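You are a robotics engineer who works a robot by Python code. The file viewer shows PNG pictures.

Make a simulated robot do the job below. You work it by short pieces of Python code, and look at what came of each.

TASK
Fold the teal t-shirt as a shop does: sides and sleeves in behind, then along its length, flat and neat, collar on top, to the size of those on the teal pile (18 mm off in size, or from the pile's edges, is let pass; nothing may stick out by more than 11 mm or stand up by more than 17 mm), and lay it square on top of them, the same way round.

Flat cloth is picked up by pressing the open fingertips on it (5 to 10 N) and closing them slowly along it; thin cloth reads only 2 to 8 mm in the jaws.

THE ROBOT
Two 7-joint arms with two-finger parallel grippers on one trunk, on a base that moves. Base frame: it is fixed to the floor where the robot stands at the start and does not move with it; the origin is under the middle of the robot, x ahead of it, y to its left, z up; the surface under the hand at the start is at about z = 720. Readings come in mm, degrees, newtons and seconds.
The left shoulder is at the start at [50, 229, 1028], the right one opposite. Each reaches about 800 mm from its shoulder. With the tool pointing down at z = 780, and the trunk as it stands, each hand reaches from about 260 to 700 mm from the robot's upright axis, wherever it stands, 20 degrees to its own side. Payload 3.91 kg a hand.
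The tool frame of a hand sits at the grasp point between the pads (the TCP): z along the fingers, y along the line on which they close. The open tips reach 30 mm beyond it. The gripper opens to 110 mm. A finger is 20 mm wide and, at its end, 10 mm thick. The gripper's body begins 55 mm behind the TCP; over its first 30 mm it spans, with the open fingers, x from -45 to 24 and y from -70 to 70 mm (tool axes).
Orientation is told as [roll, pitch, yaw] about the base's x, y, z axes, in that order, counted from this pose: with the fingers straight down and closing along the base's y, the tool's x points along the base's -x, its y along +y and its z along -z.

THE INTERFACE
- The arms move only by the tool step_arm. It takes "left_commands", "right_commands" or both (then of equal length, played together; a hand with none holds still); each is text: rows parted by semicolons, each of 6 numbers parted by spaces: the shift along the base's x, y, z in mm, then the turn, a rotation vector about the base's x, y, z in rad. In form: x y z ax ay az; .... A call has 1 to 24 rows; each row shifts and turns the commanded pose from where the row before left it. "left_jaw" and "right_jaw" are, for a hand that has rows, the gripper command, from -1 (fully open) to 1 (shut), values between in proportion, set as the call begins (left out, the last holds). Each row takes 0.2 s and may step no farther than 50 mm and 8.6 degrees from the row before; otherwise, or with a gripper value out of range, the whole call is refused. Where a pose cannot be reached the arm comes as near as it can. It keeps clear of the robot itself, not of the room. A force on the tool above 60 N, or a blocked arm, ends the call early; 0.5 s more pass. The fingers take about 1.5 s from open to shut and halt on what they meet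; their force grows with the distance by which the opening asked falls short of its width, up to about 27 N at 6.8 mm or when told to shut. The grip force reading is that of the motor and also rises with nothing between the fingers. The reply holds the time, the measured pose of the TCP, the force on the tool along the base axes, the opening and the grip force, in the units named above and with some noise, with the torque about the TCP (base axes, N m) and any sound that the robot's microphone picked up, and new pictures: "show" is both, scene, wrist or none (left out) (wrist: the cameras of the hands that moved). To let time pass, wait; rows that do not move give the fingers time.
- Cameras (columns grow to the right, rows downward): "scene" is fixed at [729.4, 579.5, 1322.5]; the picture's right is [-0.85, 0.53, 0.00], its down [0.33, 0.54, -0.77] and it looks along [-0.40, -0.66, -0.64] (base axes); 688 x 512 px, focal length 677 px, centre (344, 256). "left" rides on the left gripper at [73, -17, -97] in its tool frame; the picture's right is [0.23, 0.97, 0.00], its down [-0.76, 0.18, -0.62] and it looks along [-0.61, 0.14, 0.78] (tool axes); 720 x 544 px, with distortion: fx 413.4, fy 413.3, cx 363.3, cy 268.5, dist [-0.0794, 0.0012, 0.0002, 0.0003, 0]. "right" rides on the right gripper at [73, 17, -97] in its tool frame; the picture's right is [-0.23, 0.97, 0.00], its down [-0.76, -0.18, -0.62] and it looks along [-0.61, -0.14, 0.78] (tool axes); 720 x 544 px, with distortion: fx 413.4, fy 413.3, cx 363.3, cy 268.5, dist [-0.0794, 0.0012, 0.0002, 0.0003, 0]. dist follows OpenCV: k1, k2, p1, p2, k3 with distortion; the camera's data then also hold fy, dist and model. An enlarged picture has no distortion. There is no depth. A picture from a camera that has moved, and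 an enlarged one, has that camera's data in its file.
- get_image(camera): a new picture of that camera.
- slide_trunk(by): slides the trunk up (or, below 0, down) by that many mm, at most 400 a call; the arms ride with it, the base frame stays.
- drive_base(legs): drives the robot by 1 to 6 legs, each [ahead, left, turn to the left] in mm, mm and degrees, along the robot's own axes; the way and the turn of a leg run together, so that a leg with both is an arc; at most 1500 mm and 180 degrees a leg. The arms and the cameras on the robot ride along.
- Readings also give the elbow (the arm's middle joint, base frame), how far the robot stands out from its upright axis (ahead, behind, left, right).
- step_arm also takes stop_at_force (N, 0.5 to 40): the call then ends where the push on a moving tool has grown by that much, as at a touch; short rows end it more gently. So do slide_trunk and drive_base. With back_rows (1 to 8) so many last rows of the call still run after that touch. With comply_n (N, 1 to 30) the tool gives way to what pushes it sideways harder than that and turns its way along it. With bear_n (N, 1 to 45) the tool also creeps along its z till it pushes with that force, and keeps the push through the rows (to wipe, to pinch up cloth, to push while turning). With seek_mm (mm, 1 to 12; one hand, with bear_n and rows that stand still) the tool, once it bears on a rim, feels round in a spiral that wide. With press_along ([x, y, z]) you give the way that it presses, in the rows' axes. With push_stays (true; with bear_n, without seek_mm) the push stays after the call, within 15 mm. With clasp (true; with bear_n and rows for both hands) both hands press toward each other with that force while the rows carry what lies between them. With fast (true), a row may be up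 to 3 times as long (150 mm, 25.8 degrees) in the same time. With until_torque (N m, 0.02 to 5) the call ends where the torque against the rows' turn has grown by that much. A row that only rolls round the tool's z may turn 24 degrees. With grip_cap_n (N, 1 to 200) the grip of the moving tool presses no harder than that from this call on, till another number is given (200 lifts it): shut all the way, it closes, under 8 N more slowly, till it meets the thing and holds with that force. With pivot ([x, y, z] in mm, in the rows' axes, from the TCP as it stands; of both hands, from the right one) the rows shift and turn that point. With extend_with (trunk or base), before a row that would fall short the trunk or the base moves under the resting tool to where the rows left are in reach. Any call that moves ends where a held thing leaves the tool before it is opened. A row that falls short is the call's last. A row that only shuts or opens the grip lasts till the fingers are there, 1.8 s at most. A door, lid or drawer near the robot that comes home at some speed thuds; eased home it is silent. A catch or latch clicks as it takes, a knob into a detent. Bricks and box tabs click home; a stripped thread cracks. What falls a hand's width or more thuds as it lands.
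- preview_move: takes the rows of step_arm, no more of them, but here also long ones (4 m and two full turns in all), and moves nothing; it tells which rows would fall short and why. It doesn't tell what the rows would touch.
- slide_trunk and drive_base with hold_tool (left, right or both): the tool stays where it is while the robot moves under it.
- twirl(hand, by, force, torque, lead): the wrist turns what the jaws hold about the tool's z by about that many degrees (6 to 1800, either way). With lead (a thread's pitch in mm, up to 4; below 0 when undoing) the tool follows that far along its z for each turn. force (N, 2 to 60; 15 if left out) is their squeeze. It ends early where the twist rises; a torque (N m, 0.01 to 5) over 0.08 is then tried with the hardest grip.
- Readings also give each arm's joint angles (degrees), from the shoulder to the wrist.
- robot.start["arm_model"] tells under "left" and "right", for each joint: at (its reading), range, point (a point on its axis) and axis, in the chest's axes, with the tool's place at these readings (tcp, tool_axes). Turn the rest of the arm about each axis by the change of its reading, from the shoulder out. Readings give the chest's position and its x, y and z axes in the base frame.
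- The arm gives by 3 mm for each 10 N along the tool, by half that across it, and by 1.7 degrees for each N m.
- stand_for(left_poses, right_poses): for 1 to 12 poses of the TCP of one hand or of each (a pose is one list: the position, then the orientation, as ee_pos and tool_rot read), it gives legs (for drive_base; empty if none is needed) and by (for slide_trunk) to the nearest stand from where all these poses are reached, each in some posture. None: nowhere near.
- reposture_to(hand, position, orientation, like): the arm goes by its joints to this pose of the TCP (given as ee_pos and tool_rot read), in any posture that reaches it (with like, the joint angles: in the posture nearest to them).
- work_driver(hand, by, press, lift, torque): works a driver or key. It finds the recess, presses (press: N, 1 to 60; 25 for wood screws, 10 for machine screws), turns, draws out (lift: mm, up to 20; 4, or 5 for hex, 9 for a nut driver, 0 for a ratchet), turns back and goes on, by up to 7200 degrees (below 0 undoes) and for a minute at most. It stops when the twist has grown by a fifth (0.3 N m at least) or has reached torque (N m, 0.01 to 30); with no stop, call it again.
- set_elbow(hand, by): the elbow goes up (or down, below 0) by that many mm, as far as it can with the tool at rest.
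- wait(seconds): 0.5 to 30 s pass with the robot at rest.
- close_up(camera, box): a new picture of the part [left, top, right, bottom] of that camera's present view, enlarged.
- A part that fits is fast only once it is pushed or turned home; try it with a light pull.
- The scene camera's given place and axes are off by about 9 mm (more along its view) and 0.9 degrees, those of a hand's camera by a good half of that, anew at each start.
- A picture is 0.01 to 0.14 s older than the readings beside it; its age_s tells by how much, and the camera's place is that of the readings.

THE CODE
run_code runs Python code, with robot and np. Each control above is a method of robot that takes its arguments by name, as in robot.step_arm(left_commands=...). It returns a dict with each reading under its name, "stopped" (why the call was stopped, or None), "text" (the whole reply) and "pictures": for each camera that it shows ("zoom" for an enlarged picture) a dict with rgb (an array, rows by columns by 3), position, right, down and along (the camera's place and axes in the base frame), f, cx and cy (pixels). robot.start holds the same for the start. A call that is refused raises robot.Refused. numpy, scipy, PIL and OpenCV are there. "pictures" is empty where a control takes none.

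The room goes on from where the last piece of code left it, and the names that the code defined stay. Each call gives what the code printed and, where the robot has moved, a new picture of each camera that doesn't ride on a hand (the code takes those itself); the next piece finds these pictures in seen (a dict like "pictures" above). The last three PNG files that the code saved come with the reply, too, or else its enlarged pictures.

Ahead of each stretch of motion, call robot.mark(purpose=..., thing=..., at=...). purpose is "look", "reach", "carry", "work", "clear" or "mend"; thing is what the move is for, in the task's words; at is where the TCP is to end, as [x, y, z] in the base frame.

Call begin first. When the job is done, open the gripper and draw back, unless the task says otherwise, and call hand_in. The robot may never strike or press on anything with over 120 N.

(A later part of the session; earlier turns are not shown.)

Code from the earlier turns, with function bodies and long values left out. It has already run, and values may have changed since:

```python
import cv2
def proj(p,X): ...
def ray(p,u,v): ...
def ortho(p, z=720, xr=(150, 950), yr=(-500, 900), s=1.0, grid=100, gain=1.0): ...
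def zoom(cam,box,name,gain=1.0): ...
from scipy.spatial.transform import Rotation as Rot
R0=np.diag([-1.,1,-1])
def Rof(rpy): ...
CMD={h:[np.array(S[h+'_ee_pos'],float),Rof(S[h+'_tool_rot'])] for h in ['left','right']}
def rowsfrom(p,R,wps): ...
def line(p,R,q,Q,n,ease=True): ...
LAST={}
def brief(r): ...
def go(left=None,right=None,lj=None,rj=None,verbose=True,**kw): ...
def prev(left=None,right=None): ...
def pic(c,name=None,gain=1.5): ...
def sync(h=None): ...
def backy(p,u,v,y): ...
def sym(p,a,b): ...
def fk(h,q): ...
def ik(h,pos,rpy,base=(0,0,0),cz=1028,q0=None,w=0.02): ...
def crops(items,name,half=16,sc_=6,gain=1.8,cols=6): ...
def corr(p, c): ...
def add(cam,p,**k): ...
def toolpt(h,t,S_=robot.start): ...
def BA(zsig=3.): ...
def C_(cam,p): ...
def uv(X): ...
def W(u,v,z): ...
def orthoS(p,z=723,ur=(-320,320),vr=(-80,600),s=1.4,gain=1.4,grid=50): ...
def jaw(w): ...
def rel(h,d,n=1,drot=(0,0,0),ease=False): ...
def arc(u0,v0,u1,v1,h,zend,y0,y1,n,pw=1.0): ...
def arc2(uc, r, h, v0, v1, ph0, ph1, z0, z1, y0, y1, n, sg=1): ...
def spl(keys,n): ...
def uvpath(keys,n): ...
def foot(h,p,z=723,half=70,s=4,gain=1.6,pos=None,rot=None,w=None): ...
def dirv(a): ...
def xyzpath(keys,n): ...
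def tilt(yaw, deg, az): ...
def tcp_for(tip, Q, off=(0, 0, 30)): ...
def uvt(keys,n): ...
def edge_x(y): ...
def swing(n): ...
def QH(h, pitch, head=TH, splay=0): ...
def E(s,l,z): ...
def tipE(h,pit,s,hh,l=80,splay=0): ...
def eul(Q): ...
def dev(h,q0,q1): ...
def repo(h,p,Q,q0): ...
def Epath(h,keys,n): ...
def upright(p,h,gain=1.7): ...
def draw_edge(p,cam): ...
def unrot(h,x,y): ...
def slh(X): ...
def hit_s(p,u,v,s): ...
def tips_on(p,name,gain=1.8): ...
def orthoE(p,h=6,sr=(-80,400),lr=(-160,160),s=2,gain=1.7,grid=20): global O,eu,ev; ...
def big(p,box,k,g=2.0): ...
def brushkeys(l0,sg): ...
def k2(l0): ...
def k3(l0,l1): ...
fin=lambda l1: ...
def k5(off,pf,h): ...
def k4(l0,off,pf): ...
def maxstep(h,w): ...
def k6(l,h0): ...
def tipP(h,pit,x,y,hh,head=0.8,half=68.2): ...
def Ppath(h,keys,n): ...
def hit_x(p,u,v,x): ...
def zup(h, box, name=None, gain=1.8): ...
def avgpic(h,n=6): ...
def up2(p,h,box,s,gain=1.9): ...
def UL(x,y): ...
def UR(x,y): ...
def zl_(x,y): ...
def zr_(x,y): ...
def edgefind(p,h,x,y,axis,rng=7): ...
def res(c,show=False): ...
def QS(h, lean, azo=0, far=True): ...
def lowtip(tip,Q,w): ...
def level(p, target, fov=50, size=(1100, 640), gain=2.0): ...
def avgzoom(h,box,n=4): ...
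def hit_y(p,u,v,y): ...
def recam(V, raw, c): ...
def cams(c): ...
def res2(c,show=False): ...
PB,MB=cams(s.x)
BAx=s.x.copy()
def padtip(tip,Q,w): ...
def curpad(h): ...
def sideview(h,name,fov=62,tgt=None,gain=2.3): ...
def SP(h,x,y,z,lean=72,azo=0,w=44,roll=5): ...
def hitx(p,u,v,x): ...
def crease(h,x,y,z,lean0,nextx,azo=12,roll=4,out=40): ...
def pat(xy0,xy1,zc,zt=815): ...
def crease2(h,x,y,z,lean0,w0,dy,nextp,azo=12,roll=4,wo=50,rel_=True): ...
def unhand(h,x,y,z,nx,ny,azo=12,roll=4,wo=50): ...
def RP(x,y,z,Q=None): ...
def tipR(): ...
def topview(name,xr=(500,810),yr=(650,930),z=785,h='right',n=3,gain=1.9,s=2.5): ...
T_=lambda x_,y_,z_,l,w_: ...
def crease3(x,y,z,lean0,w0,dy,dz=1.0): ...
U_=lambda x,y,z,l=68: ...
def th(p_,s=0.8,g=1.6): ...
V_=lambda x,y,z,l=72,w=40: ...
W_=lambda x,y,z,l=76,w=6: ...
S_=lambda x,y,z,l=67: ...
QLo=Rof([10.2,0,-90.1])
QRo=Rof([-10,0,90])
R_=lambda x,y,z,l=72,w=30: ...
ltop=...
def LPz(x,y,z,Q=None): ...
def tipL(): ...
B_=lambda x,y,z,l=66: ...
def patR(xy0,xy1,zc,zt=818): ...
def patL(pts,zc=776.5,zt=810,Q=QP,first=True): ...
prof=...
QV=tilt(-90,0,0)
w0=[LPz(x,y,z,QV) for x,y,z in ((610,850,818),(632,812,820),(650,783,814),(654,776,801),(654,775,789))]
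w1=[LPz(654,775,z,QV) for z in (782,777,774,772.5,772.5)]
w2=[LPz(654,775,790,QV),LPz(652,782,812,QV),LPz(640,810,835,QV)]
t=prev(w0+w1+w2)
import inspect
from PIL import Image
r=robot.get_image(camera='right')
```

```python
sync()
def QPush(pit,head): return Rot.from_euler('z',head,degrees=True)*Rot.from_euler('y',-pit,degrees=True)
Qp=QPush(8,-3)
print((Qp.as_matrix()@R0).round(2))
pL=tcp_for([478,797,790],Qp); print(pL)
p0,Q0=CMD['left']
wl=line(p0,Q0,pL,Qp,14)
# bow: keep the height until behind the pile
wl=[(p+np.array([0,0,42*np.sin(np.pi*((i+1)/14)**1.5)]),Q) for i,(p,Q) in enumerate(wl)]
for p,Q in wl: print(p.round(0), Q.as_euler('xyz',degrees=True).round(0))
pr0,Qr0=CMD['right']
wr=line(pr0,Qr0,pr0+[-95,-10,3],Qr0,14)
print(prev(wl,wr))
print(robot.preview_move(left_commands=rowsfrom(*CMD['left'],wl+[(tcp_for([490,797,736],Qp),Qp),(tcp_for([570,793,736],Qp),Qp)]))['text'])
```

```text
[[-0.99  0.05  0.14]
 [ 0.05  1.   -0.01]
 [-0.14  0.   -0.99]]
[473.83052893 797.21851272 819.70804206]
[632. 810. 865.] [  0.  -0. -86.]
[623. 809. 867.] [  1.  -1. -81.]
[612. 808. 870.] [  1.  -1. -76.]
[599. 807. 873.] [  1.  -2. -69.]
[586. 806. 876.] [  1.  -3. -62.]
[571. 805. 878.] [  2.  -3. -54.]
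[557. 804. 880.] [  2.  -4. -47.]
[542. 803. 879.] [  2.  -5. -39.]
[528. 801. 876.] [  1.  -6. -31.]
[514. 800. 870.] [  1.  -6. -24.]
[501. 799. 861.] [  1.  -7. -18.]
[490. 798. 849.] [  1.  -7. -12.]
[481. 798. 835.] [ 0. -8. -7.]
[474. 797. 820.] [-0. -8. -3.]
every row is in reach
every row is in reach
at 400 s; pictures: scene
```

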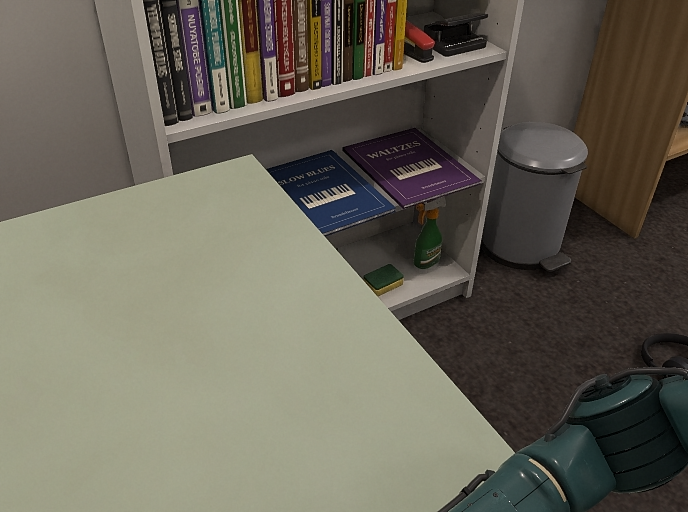

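```python
print(ik('right',wr[-1][0],wr[-1][1],base=(99,794.4,0.2),cz=1031,q0=LAST['right_joint angles']))
robot.mark(purpose="mend",thing="teal pile (push it back to its place)",at=[round(float(a)) for a in pL])
r=go(wl,wr,lj=-1)
V=sideview('right','sr.png',70,[540,780,760],2.3)
P=avgpic('left',4); Image.fromarray(np.clip(255*(np.clip(np.asarray(P['rgb'],float),0,None)*2/255)**0.8,0,255).astype(np.uint8)).save('l.png')
```

```text
(array([  15.,   43.,  -16.,   91.,  120.,  -67., -167.]), 0.0, array([231., 359., 814.]))
t=403.7 stopped=None
 left pos [473.4 797.3 819.2] rot [-0.1 -8.  -2.8] F [ 0.1 -0.1 -0.2] w 110.2 gf 0.1
 right pos [565.5 590.4 787.5] rot [-77.9  -1.8 167.5] F [-0.7 -2.9  0.4] w 59.8 gf 0.1
at 404 s; pictures: scene, sr.png, l.png
```

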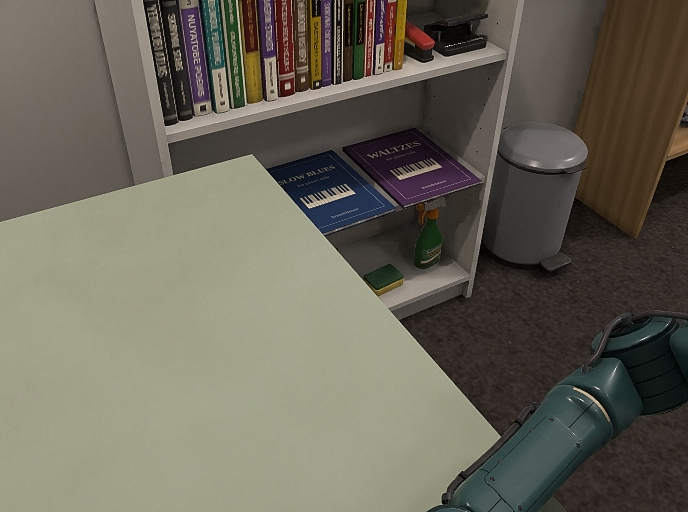

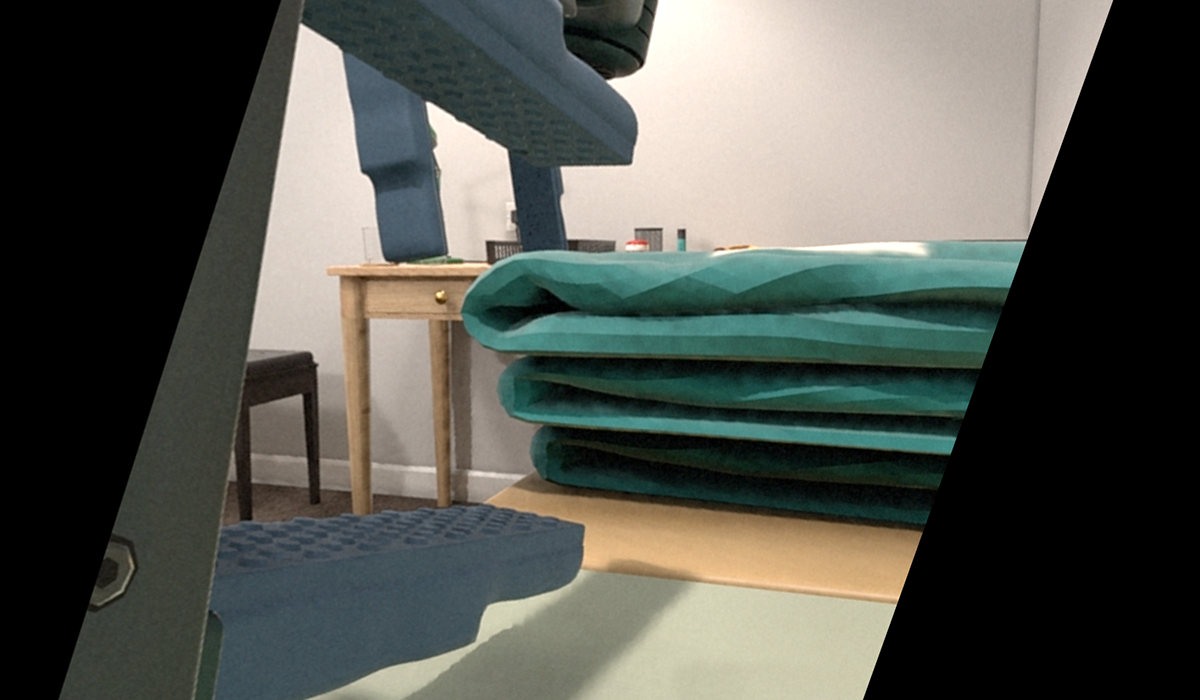

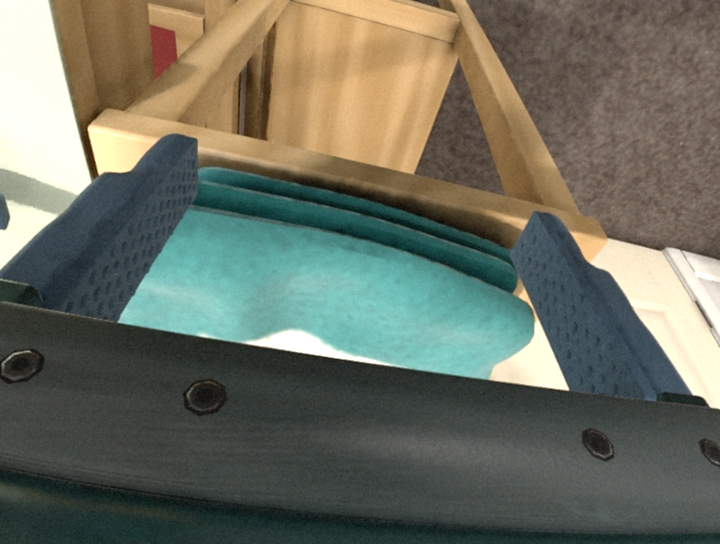

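```python
VRs=V
Z=dict(avgzoom('left',[60,40,640,400],3)); raw=robot.get_image(camera='left')['pictures']['left']; Z=recam(Z,raw,MB['left'])
VLs=level(Z,[540,795,750],75,(1200,700),2.3); Image.fromarray(VLs['rgb']).save('sl.png')
print(VLs['position'],VRs['position'])
im=VRs['rgb'].copy()
for y,col in ((690,(255,0,0)),(710,(255,255,0))):
    for z in (727,747,767,787):
        for x in range(500,581,10):
            a=proj(VRs,[x,y,z]); cv2.circle(im,(int(a[0]),int(a[1])),2 if x%50==0 else 1,col,-1)
Image.fromarray(cv2.resize(im[200:620,330:830],None,fx=2,fy=2,interpolation=cv2.INTER_CUBIC)).save('sr.png')
```

```text
[395.06312277 786.18915469 897.13397687] [614.77380879 478.68222574 795.9920322 ]
at 404 s; pictures: sl.png, sr.png
```

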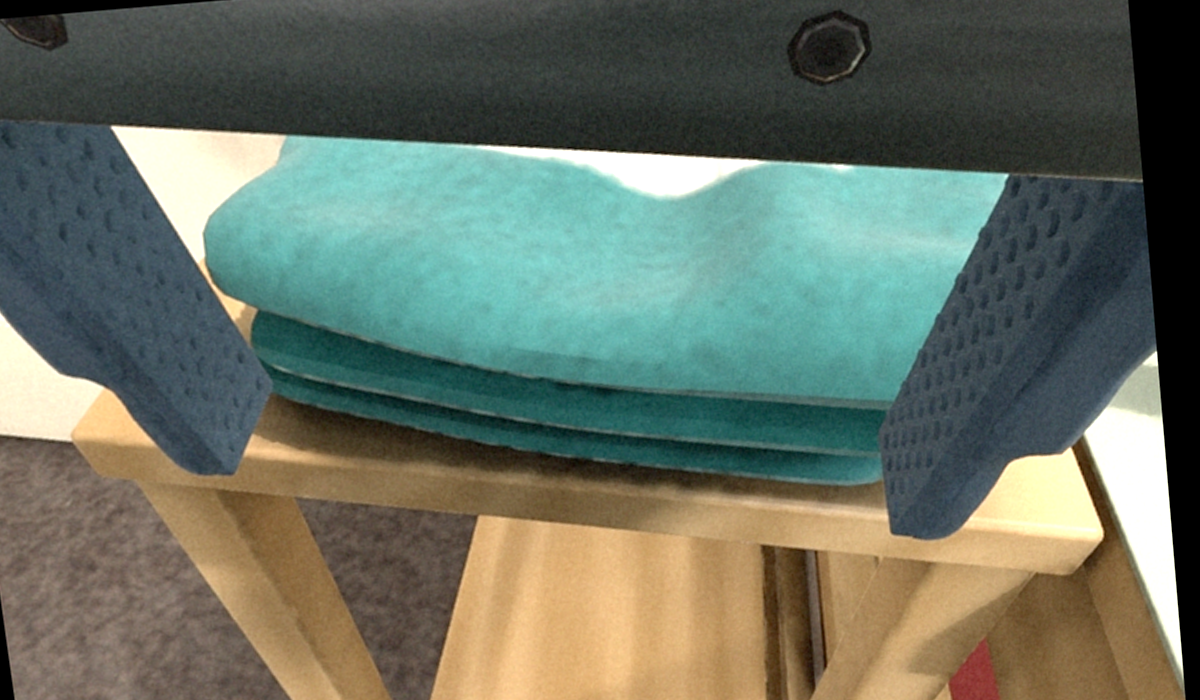

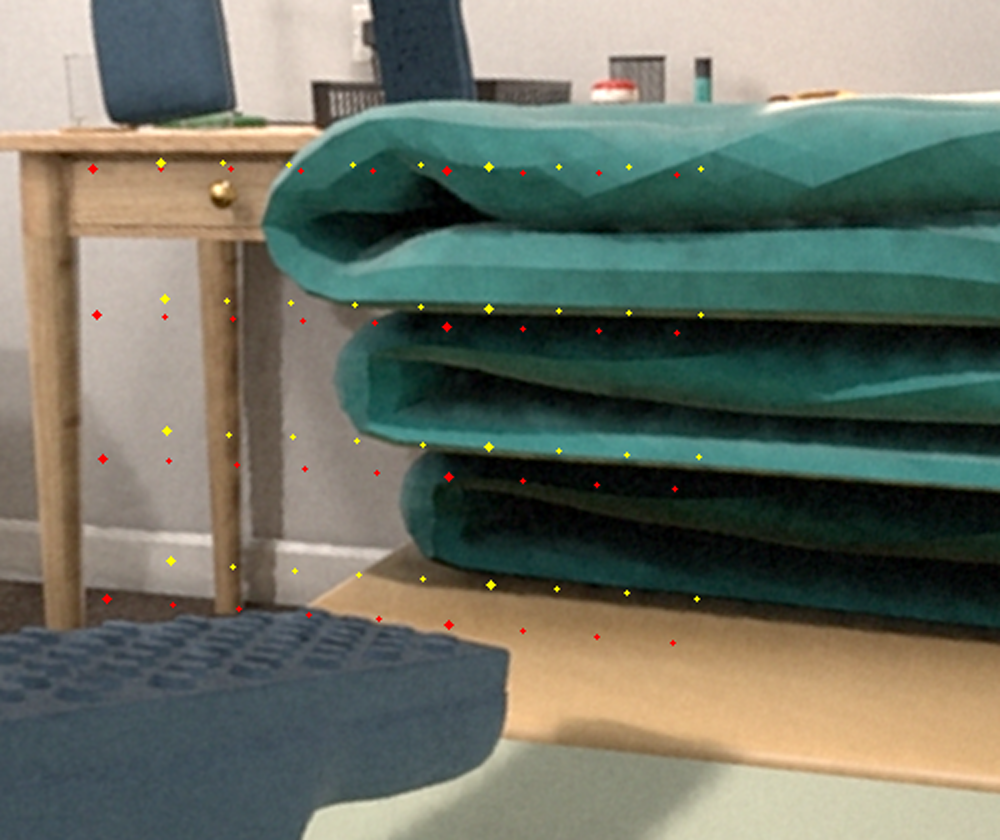

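```python
def hz(p,u,v,z):
    d=ray(p,u,v); return p['position']+d*(z-p['position'][2])/d[2]
def front(u,v,zc,r):
    d=ray(VLs,u,v); th=np.arctan2(-d[2],d[0]); X=hz(VLs,u,v,zc); return np.round([X[0]+r*(1/np.sin(th)-1),X[1]],0)
print('stand',[hz(VLs,u,v,727).round(0) for u,v in [(78,438),(400,470),(700,500),(1098,532)]])
print('bottom',[front(u,v,737,9) for u,v in [(275,392),(400,425),(600,462),(750,479),(860,485)]])
print('top',[front(u,v,757,9) for u,v in [(262,358),(400,395),(600,425),(750,443),(870,455)]])
print('mine',[front(u,v,780,12) for u,v in [(218,287),(300,320),(450,358),(600,383),(750,395),(880,402)]])
# tips in left view (check)
for s in (1,-1):
    t=toolpt('left',[0,s*55,30],LAST); print(t.round(1),proj(VLs,t).round(0),proj(VRs,t).round(0))
for y in (690,700,710,720):
    print(y,[hit_y(VRs,330+u/2,200+v/2,y).round(0) for u,v in [(263,220),(370,370),(433,500),(445,562),(900,622)]])
Image.fromarray(ortho(VLs,z=757,xr=(490,640),yr=(650,940),s=3.5,grid=50)).save('o.png')
```

```text
stand [array([520., 938., 727.]), array([515., 847., 727.]), array([510., 767., 727.]), array([507., 669., 727.])]
bottom [array([534., 883.]), array([524., 847.]), array([515., 793.]), array([512., 756.]), array([512., 729.])]
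top [array([528., 879.]), array([518., 841.]), array([512., 793.]), array([508., 759.]), array([506., 733.])]
mine [array([531., 882.]), array([521., 859.]), array([511., 824.]), array([505., 793.]), array([504., 763.]), array([503., 737.])]
[480.3 852.  789.4] [260. 419.] [511. 265.]
[474.9 742.1 789.6] [892. 474.] [385. 270.]
690 [array([525., 690., 780.]), array([539., 690., 761.]), array([548., 690., 744.]), array([549., 690., 736.]), array([608., 690., 732.])]
700 [array([520., 700., 780.]), array([536., 700., 759.]), array([545., 700., 741.]), array([546., 700., 733.]), array([608., 700., 729.])]
710 [array([516., 710., 779.]), array([532., 710., 757.]), array([541., 710., 739.]), array([543., 710., 730.]), array([608., 710., 726.])]
720 [array([512., 720., 778.]), array([529., 720., 756.]), array([538., 720., 736.]), array([540., 720., 727.]), array([607., 720., 723.])]
at 404 s; pictures: o.png
```

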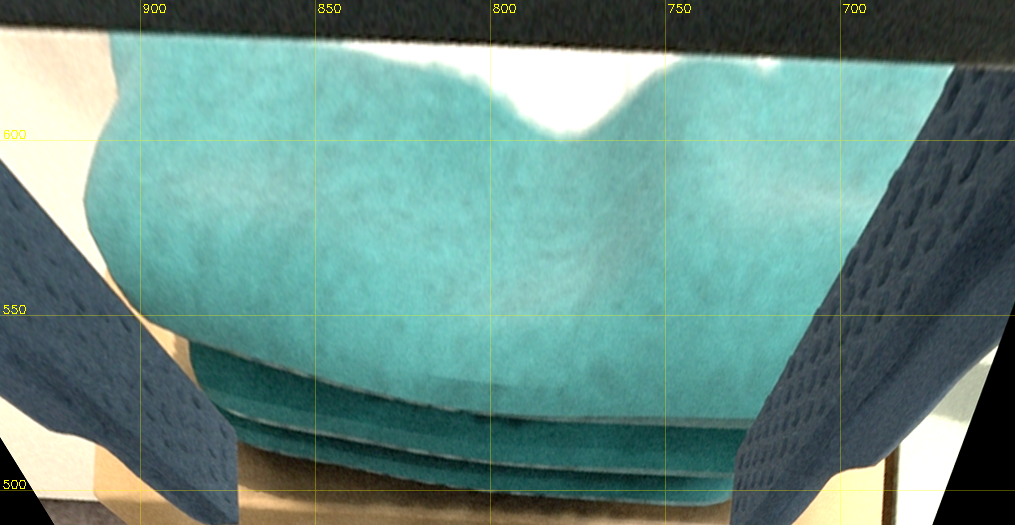

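```python
Qp=QPush(12,-3)
p0,Q0=CMD['left']
keys=[[479,797,790],[480,797,755],[484,797,738],[492,797,734]]
tp=spl(keys,6)
wl=[]
for i,t in enumerate(tp):
    Qi=QPush(8+4*(i+1)/6,-3); wl.append((tcp_for(t,Qi),Qi))
print(prev(wl))
robot.mark(purpose="mend",thing="teal pile (push it back to its place)",at=[round(float(a)) for a in wl[-1][0]])
r=go(wl)
V=sideview('right','sr.png',70,[540,780,760],2.3)
Z=dict(avgzoom('left',[60,40,640,400],3)); raw=robot.get_image(camera='left')['pictures']['left']; Z=recam(Z,raw,MB['left'])
VLs2=level(Z,[520,795,735],80,(1200,700),2.3); Image.fromarray(VLs2['rgb']).save('sl.png')
```

```text
every row is in reach
t=405.4 stopped=None
 left pos [486.1 796.9 762.3] rot [ -0.1 -12.   -2.8] F [ 0.2  0.1 -0.3] w 110.2 gf 0.1
 right pos [565.6 590.6 787.5] rot [-77.9  -1.8 167.5] F [-0.9 -2.8  0.4] w 59.8 gf 0.1
at 405 s; pictures: scene, sr.png, sl.png
```

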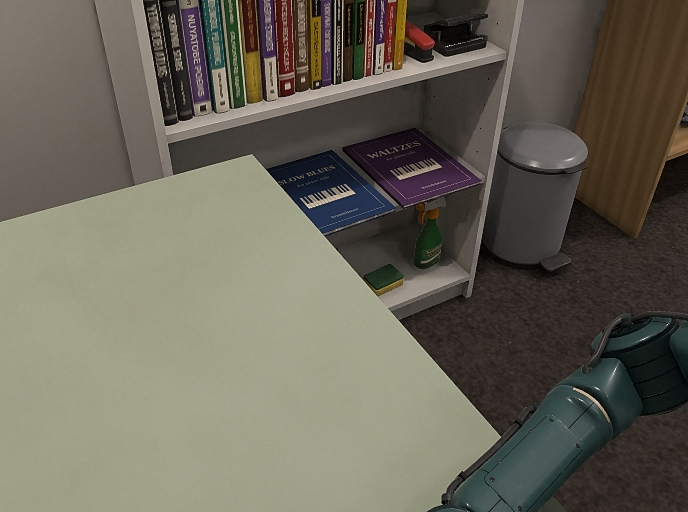

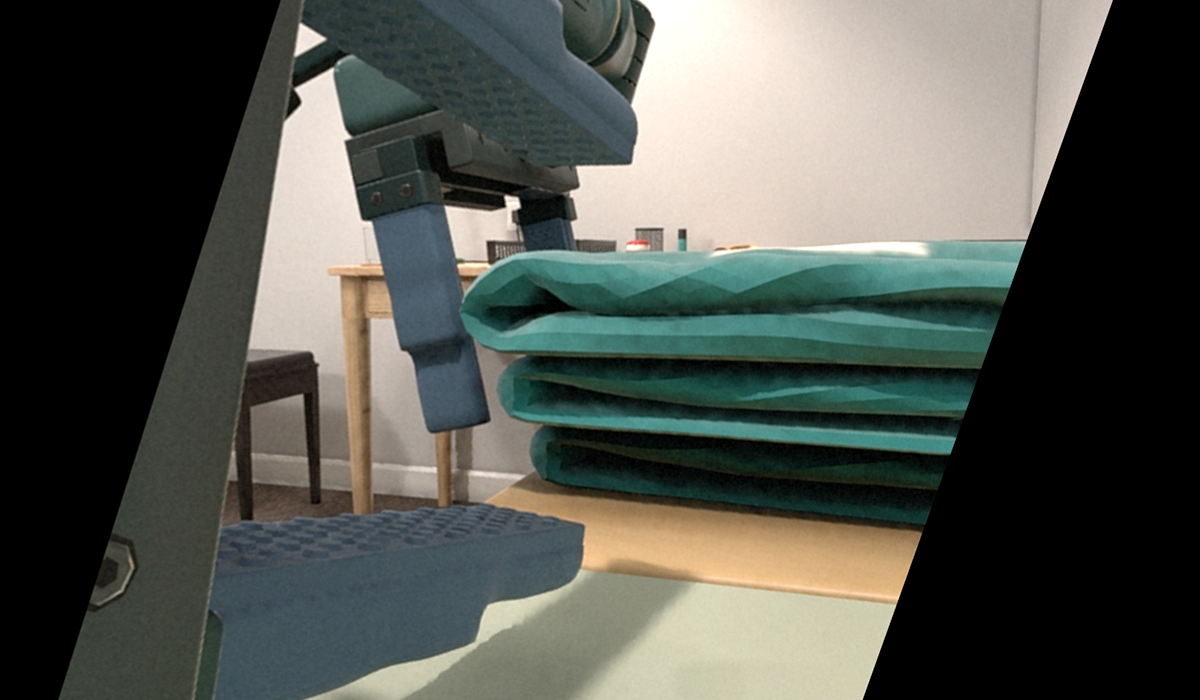

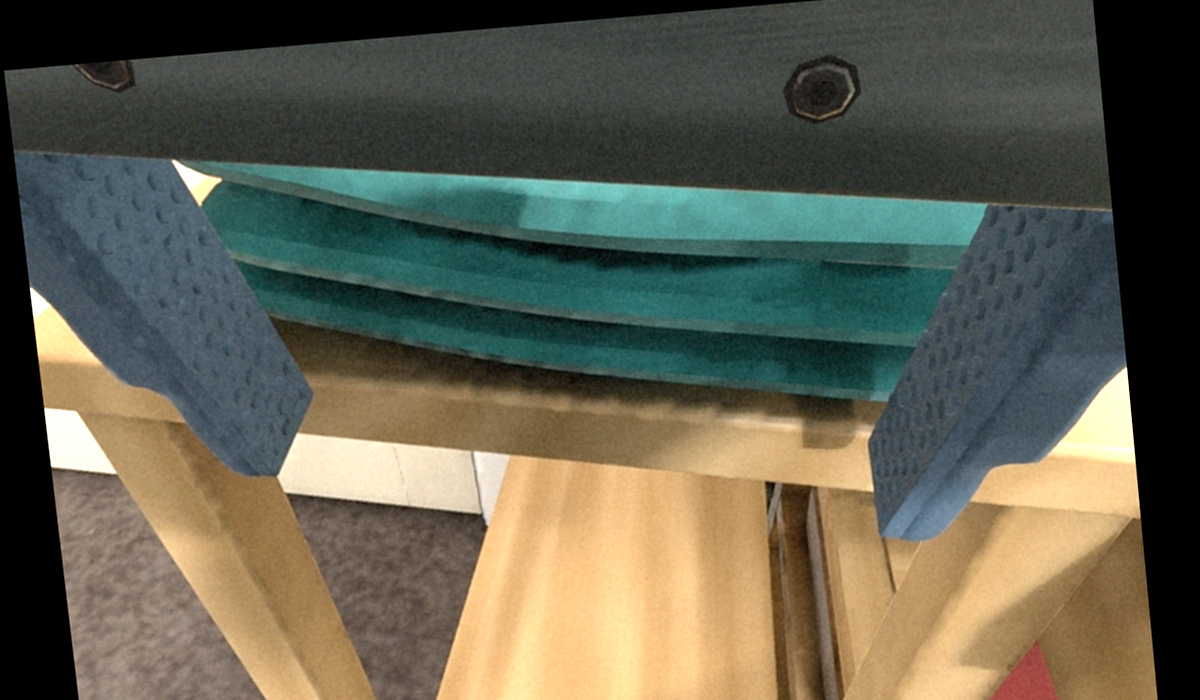

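```python
keys=[[492,797,734],[500,797,731.5],[513,797,731.5],[527,797,731.5],[541,797,731.5]]
tp=spl(keys,12)
wl=[(tcp_for(t,Qp),Qp) for t in tp]
robot.mark(purpose="mend",thing="teal pile (push it back to its place)",at=[round(float(a)) for a in wl[-1][0]])
r=go(wl,stop_at_force=7)
V=sideview('right','sr.png',70,[560,780,760],2.3)
Z=dict(avgzoom('left',[60,40,640,400],3)); raw=robot.get_image(camera='left')['pictures']['left']; Z=recam(Z,raw,MB['left'])
VLs2=level(Z,[560,795,735],80,(1200,700),2.3); Image.fromarray(VLs2['rgb']).save('sl.png')
```

```text
t=408.4 stopped=stopped in row 12 (left hand): the force on the tool changed by as much as was asked; the commanded pose now lies on the row's line, as far along as the tool got
 left pos [530.9 798.1 760.7] rot [ -0.5 -12.   -2.9] F [ 0.2  0.  -0.2] w 110.2 gf 0.1
 right pos [565.6 590.6 787.5] rot [-77.9  -1.8 167.5] F [-0.9 -3.1  0.2] w 59.8 gf 0.0
at 408 s; pictures: scene, sr.png, sl.png
```

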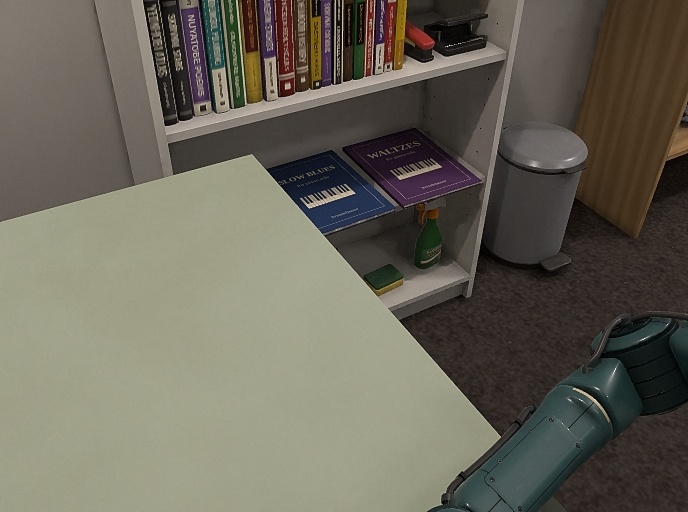

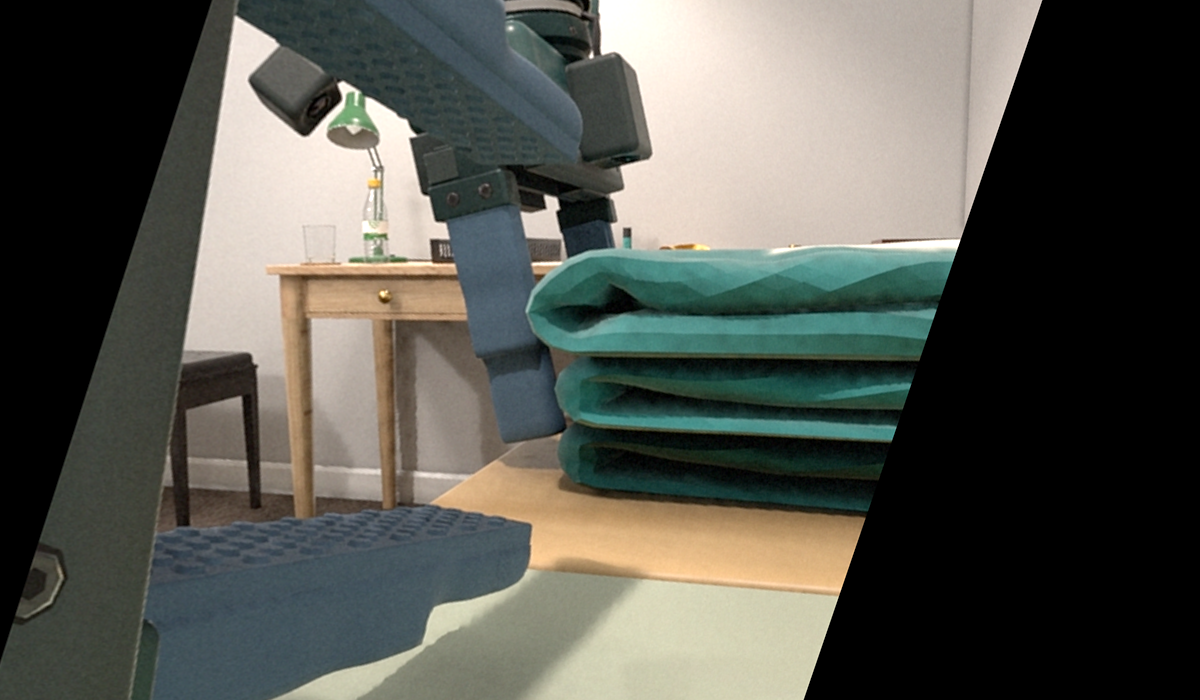

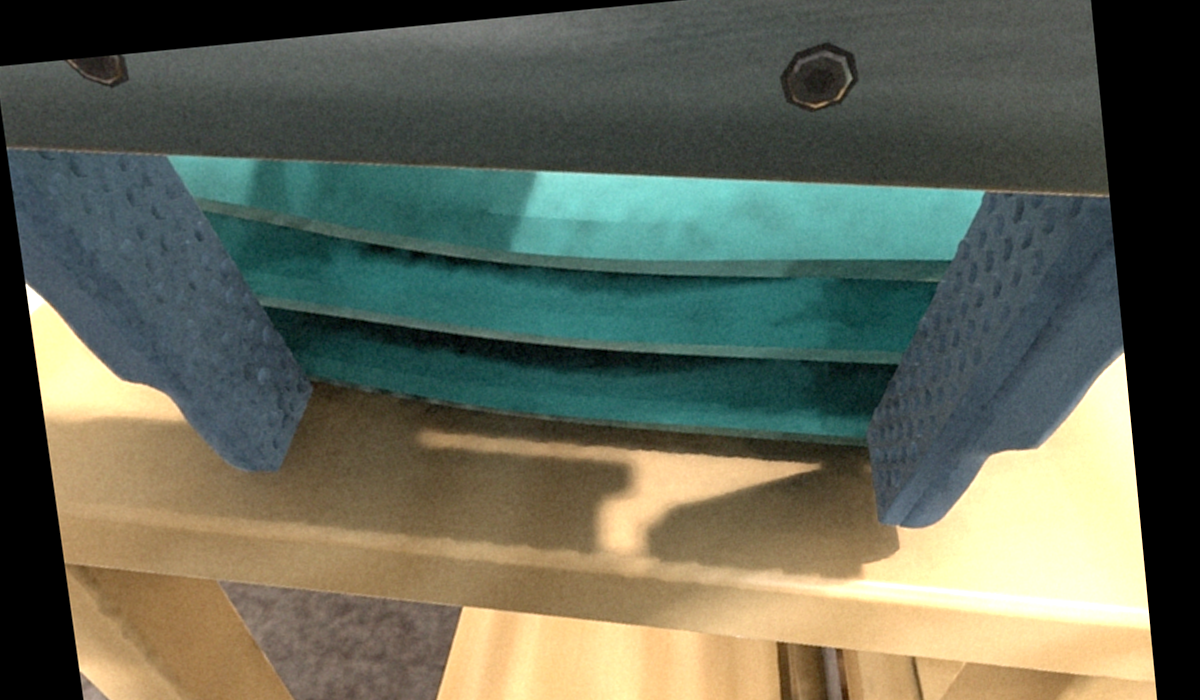

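```python
print([hit_y(V,*a).round(0) for a in [(527,315,692),(556,388,735),(575,385,708),(558,452,730),(578,460,712)]])
print(QLo.as_euler('xyz',degrees=True) if isinstance(QLo,Rot) else QLo, QRo.as_euler('xyz',degrees=True) if isinstance(QRo,Rot) else QRo)
sync()
pl0,Ql0=CMD['left']; pr0,Qr0=CMD['right']
N=19
PLo=np.array([683.3,880.7,938.4]); PRo=np.array([684.1,704.9,938.3])
kl=[pl0,pl0+[-16,0,14],pl0+[-22,2,70],[525,815,895],[590,850,932],[655,873,938],PLo]
pls=spl(kl,N)
rv=(QLo*Ql0.inv()).as_rotvec(); print(np.degrees(np.linalg.norm(rv)))
def sm(t): t=np.clip(t,0,1); return 0.6*t+0.4*(3*t*t-2*t**3)
wl=[(pls[i],Rot.from_rotvec(rv*sm(((i+1)-5)/(N-5)))*Ql0) for i in range(N)]
kr=[pr0,pr0+[5,-3,40],[590,600,880],[630,635,922],[668,680,936],PRo]
prs=spl(kr,N); rv2=(QRo*Qr0.inv()).as_rotvec(); print(np.degrees(np.linalg.norm(rv2)))
wr=[(prs[i],Rot.from_rotvec(rv2*sm((i+1)/N))*Qr0) for i in range(N)]
print(maxstep if 'maxstep' in globals() and not callable(maxstep) else '')
for w,(p,Q) in ((wl,CMD['left']),(wr,CMD['right'])):
    print(max(np.linalg.norm(a[0]-b[0]) for a,b in zip([(p,Q)]+w,w)), max(np.degrees((b[1]*a[1].inv()).magnitude()) for a,b in zip([(p,Q)]+w,w)))
print(prev(wl,wr))
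for a,b in zip(wl,wr): print(a[0].round(0),b[0].round(0),round(np.linalg.norm(a[0]-b[0])))
```

```text
[array([557., 692., 779.]), array([554., 735., 753.]), array([566., 708., 759.]), array([556., 730., 734.]), array([566., 712., 737.])]
[ 10.2   0.  -90.1] [-10.   0.  90.]
87.26368185254512
98.56276877919638

29.485197995739647 7.454302852127051
19.375261708225704 6.222143006472092
every row is in reach
[525. 798. 762.] [566. 589. 797.] 216
[519. 798. 767.] [567. 588. 807.] 219
[515. 798. 774.] [569. 588. 818.] 222
[513. 798. 784.] [571. 588. 830.] 223
[510. 799. 803.] [575. 589. 843.] 223
[509. 800. 824.] [580. 593. 858.] 221
[510. 802. 844.] [586. 597. 872.] 220
[514. 806. 866.] [593. 602. 885.] 219
[521. 812. 887.] [603. 610. 898.] 218
[531. 819. 903.] [614. 620. 910.] 216
[551. 831. 917.] [626. 631. 919.] 213
[575. 843. 928.] [636. 642. 925.] 211
[597. 853. 933.] [648. 654. 930.] 205
[620. 862. 936.] [658. 667. 934.] 198
[642. 869. 937.] [667. 678. 936.] 192
[657. 874. 938.] [673. 687. 937.] 188
[669. 877. 938.] [678. 694. 938.] 183
[678. 880. 938.] [682. 700. 938.] 180
[683. 881. 938.] [684. 705. 938.] 176
at 408 s; pictures: scene
```

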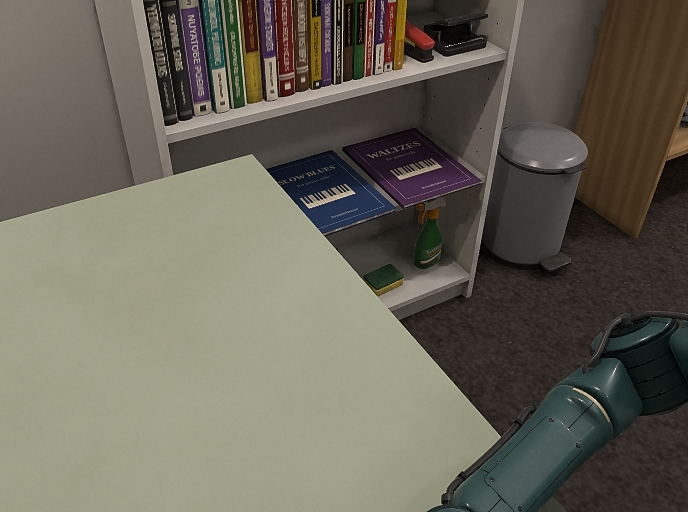

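```python
N=20
kl=[pl0,pl0+[-18,0,14],pl0+[-26,2,75],[520,815,900],[590,850,934],[655,873,938],PLo]
pls=spl(kl,N); prs=spl(kr,N)
wl=[(pls[i],Rot.from_rotvec(rv*sm(((i+1)-6)/(N-6)))*Ql0) for i in range(N)]
wr=[(prs[i],Rot.from_rotvec(rv2*sm((i+1)/N))*Qr0) for i in range(N)]
t=prev(wl,wr); print(t)
assert 'every row' in t
robot.mark(purpose="clear",thing="teal t-shirt on the teal pile",at=[683,881,938])
r=go(wl,wr,lj=-1,rj=-1)
PL_=corr(avgpic('left',5),BAx[0:6]+BAx[12:18]); PR_=corr(avgpic('right',5),BAx[6:12]+BAx[18:24])
a=ortho(PL_,z=785,xr=(520,830),yr=(650,930),s=2.4,grid=50,gain=1.9); b=ortho(PR_,z=785,xr=(520,830),yr=(650,930),s=2.4,grid=50,gain=1.9)
Image.fromarray(np.hstack([a,b])).save('top.png')
Image.fromarray(np.clip(np.hstack([np.asarray(PL_['rgb'],float),np.asarray(PR_['rgb'],float)])*1.8,0,255).astype(np.uint8)).save('raw.png')
```

```text
every row is in reach
t=412.9 stopped=None
 left pos [683.5 879.8 937.5] rot [ 10.6  -0.1 -90.4] F [ 0.1  0.2 -0.3] w 110.2 gf 0.0
 right pos [684.8 705.  939. ] rot [-9.7  0.  90.1] F [-0.2 -0.8  0.5] w 110.2 gf 0.2
at 413 s; pictures: scene, top.png, raw.png
```

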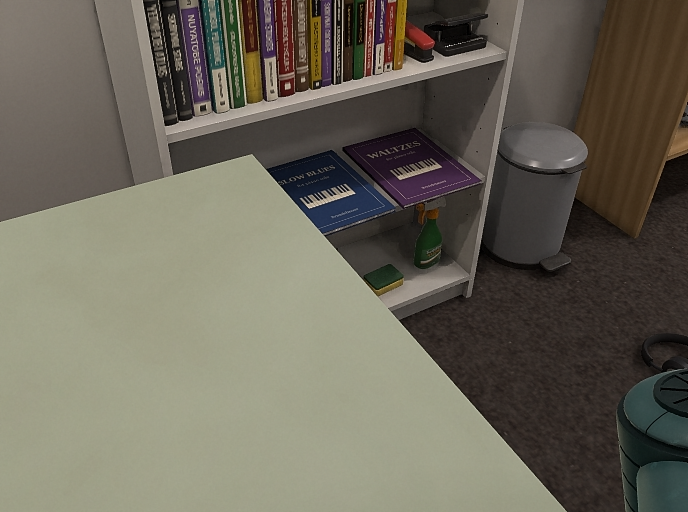

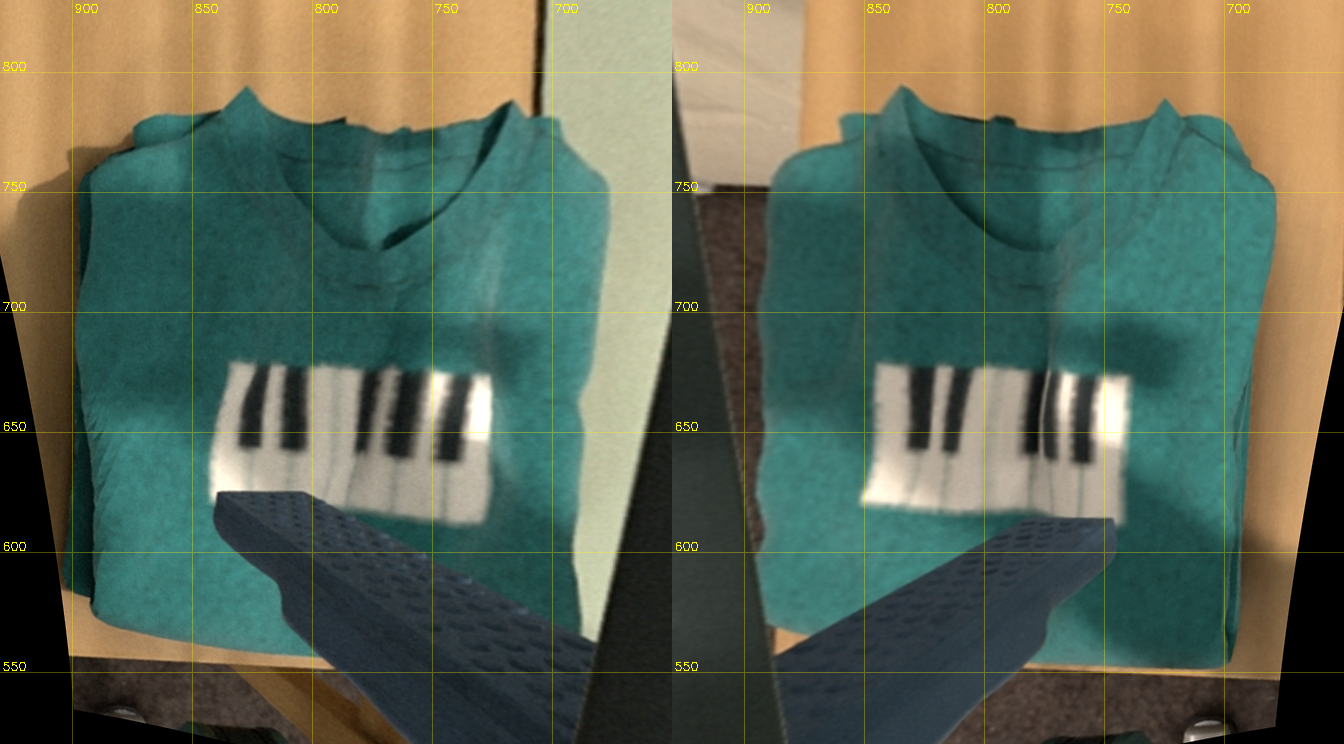

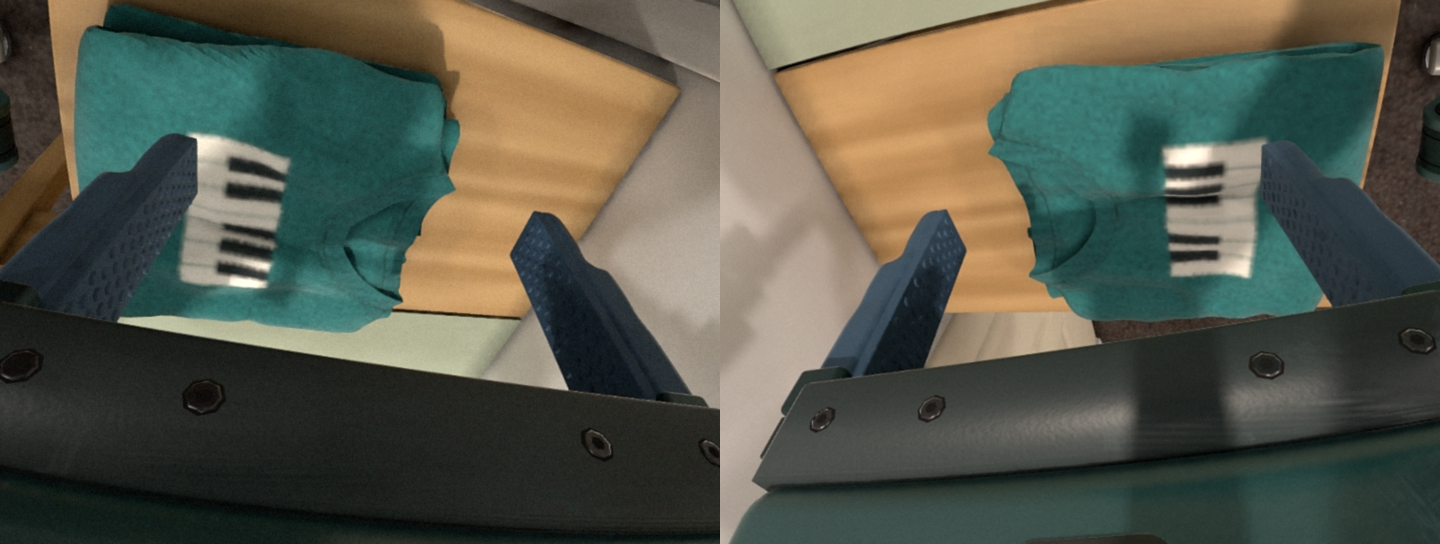

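```python
cL=BAx[0:6]+BAx[12:18]; cR=BAx[6:12]+BAx[18:24]
def zm(h,box,n=4):
    Z=dict(avgzoom(h,box,n)); raw=robot.get_image(camera=h)['pictures'][h]; return recam(Z,raw,cL if h=='left' else cR)
ZLa=zm('left',[50,0,490,340]); ZRa=zm('right',[250,10,690,340])
print(ZLa['position'],ZRa['position'],ZLa['rgb'].shape,ZLa['f'])
def g(im,gain=2.6): return np.clip(255*(np.clip(im,0,None)*gain/255)**0.8,0,255).astype(np.uint8)
def orth2(P,z,xr,yr,s,grid=10):
    Q=dict(P); Q['rgb']=g(np.asarray(P['rgb'],np.float32)); im=ortho(Q,z=z,xr=xr,yr=yr,s=s,grid=0)
    for x in range(int(np.ceil(xr[0]/50))*50,xr[1],50):
        r_=int((xr[1]-x)*s); cv2.line(im,(0,r_),(8,r_),(255,255,0),1); cv2.putText(im,str(x),(10,r_+4),0,0.4,(255,255,0),1)
    ov=im.copy()
    for y in range(int(np.ceil(yr[0]/grid))*grid,yr[1],grid):
        c_=int((yr[1]-y)*s); cv2.line(ov,(c_,0),(c_,im.shape[0]),(255,255,0) if y%50==0 else (255,255,255),1); cv2.putText(im,str(y),(c_-10,10),0,0.33,(255,255,0),1); cv2.putText(ov,str(y),(c_-10,10),0,0.33,(255,255,0),1)
    return cv2.addWeighted(im,0.85,ov,0.15,0)
ims=[orth2(ZLa,785,(535,810),(850,925),3.4),orth2(ZRa,785,(535,810),(850,925),3.4),orth2(ZLa,785,(535,810),(660,735),3.4),orth2(ZRa,785,(535,810),(660,735),3.4)]
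Image.fromarray(np.hstack(ims)).save('edges.png')
Image.fromarray(g(ZLa['rgb'])).save('zl.png'); Image.fromarray(g(ZRa['rgb'])).save('zr.png')
```

```text
[ 656.67170363  946.6945956  1020.28617186] [ 658.26729723  633.72073946 1034.65288107] (546, 720, 3) 606.2
at 413 s; pictures: edges.png, zl.png, zr.png
```

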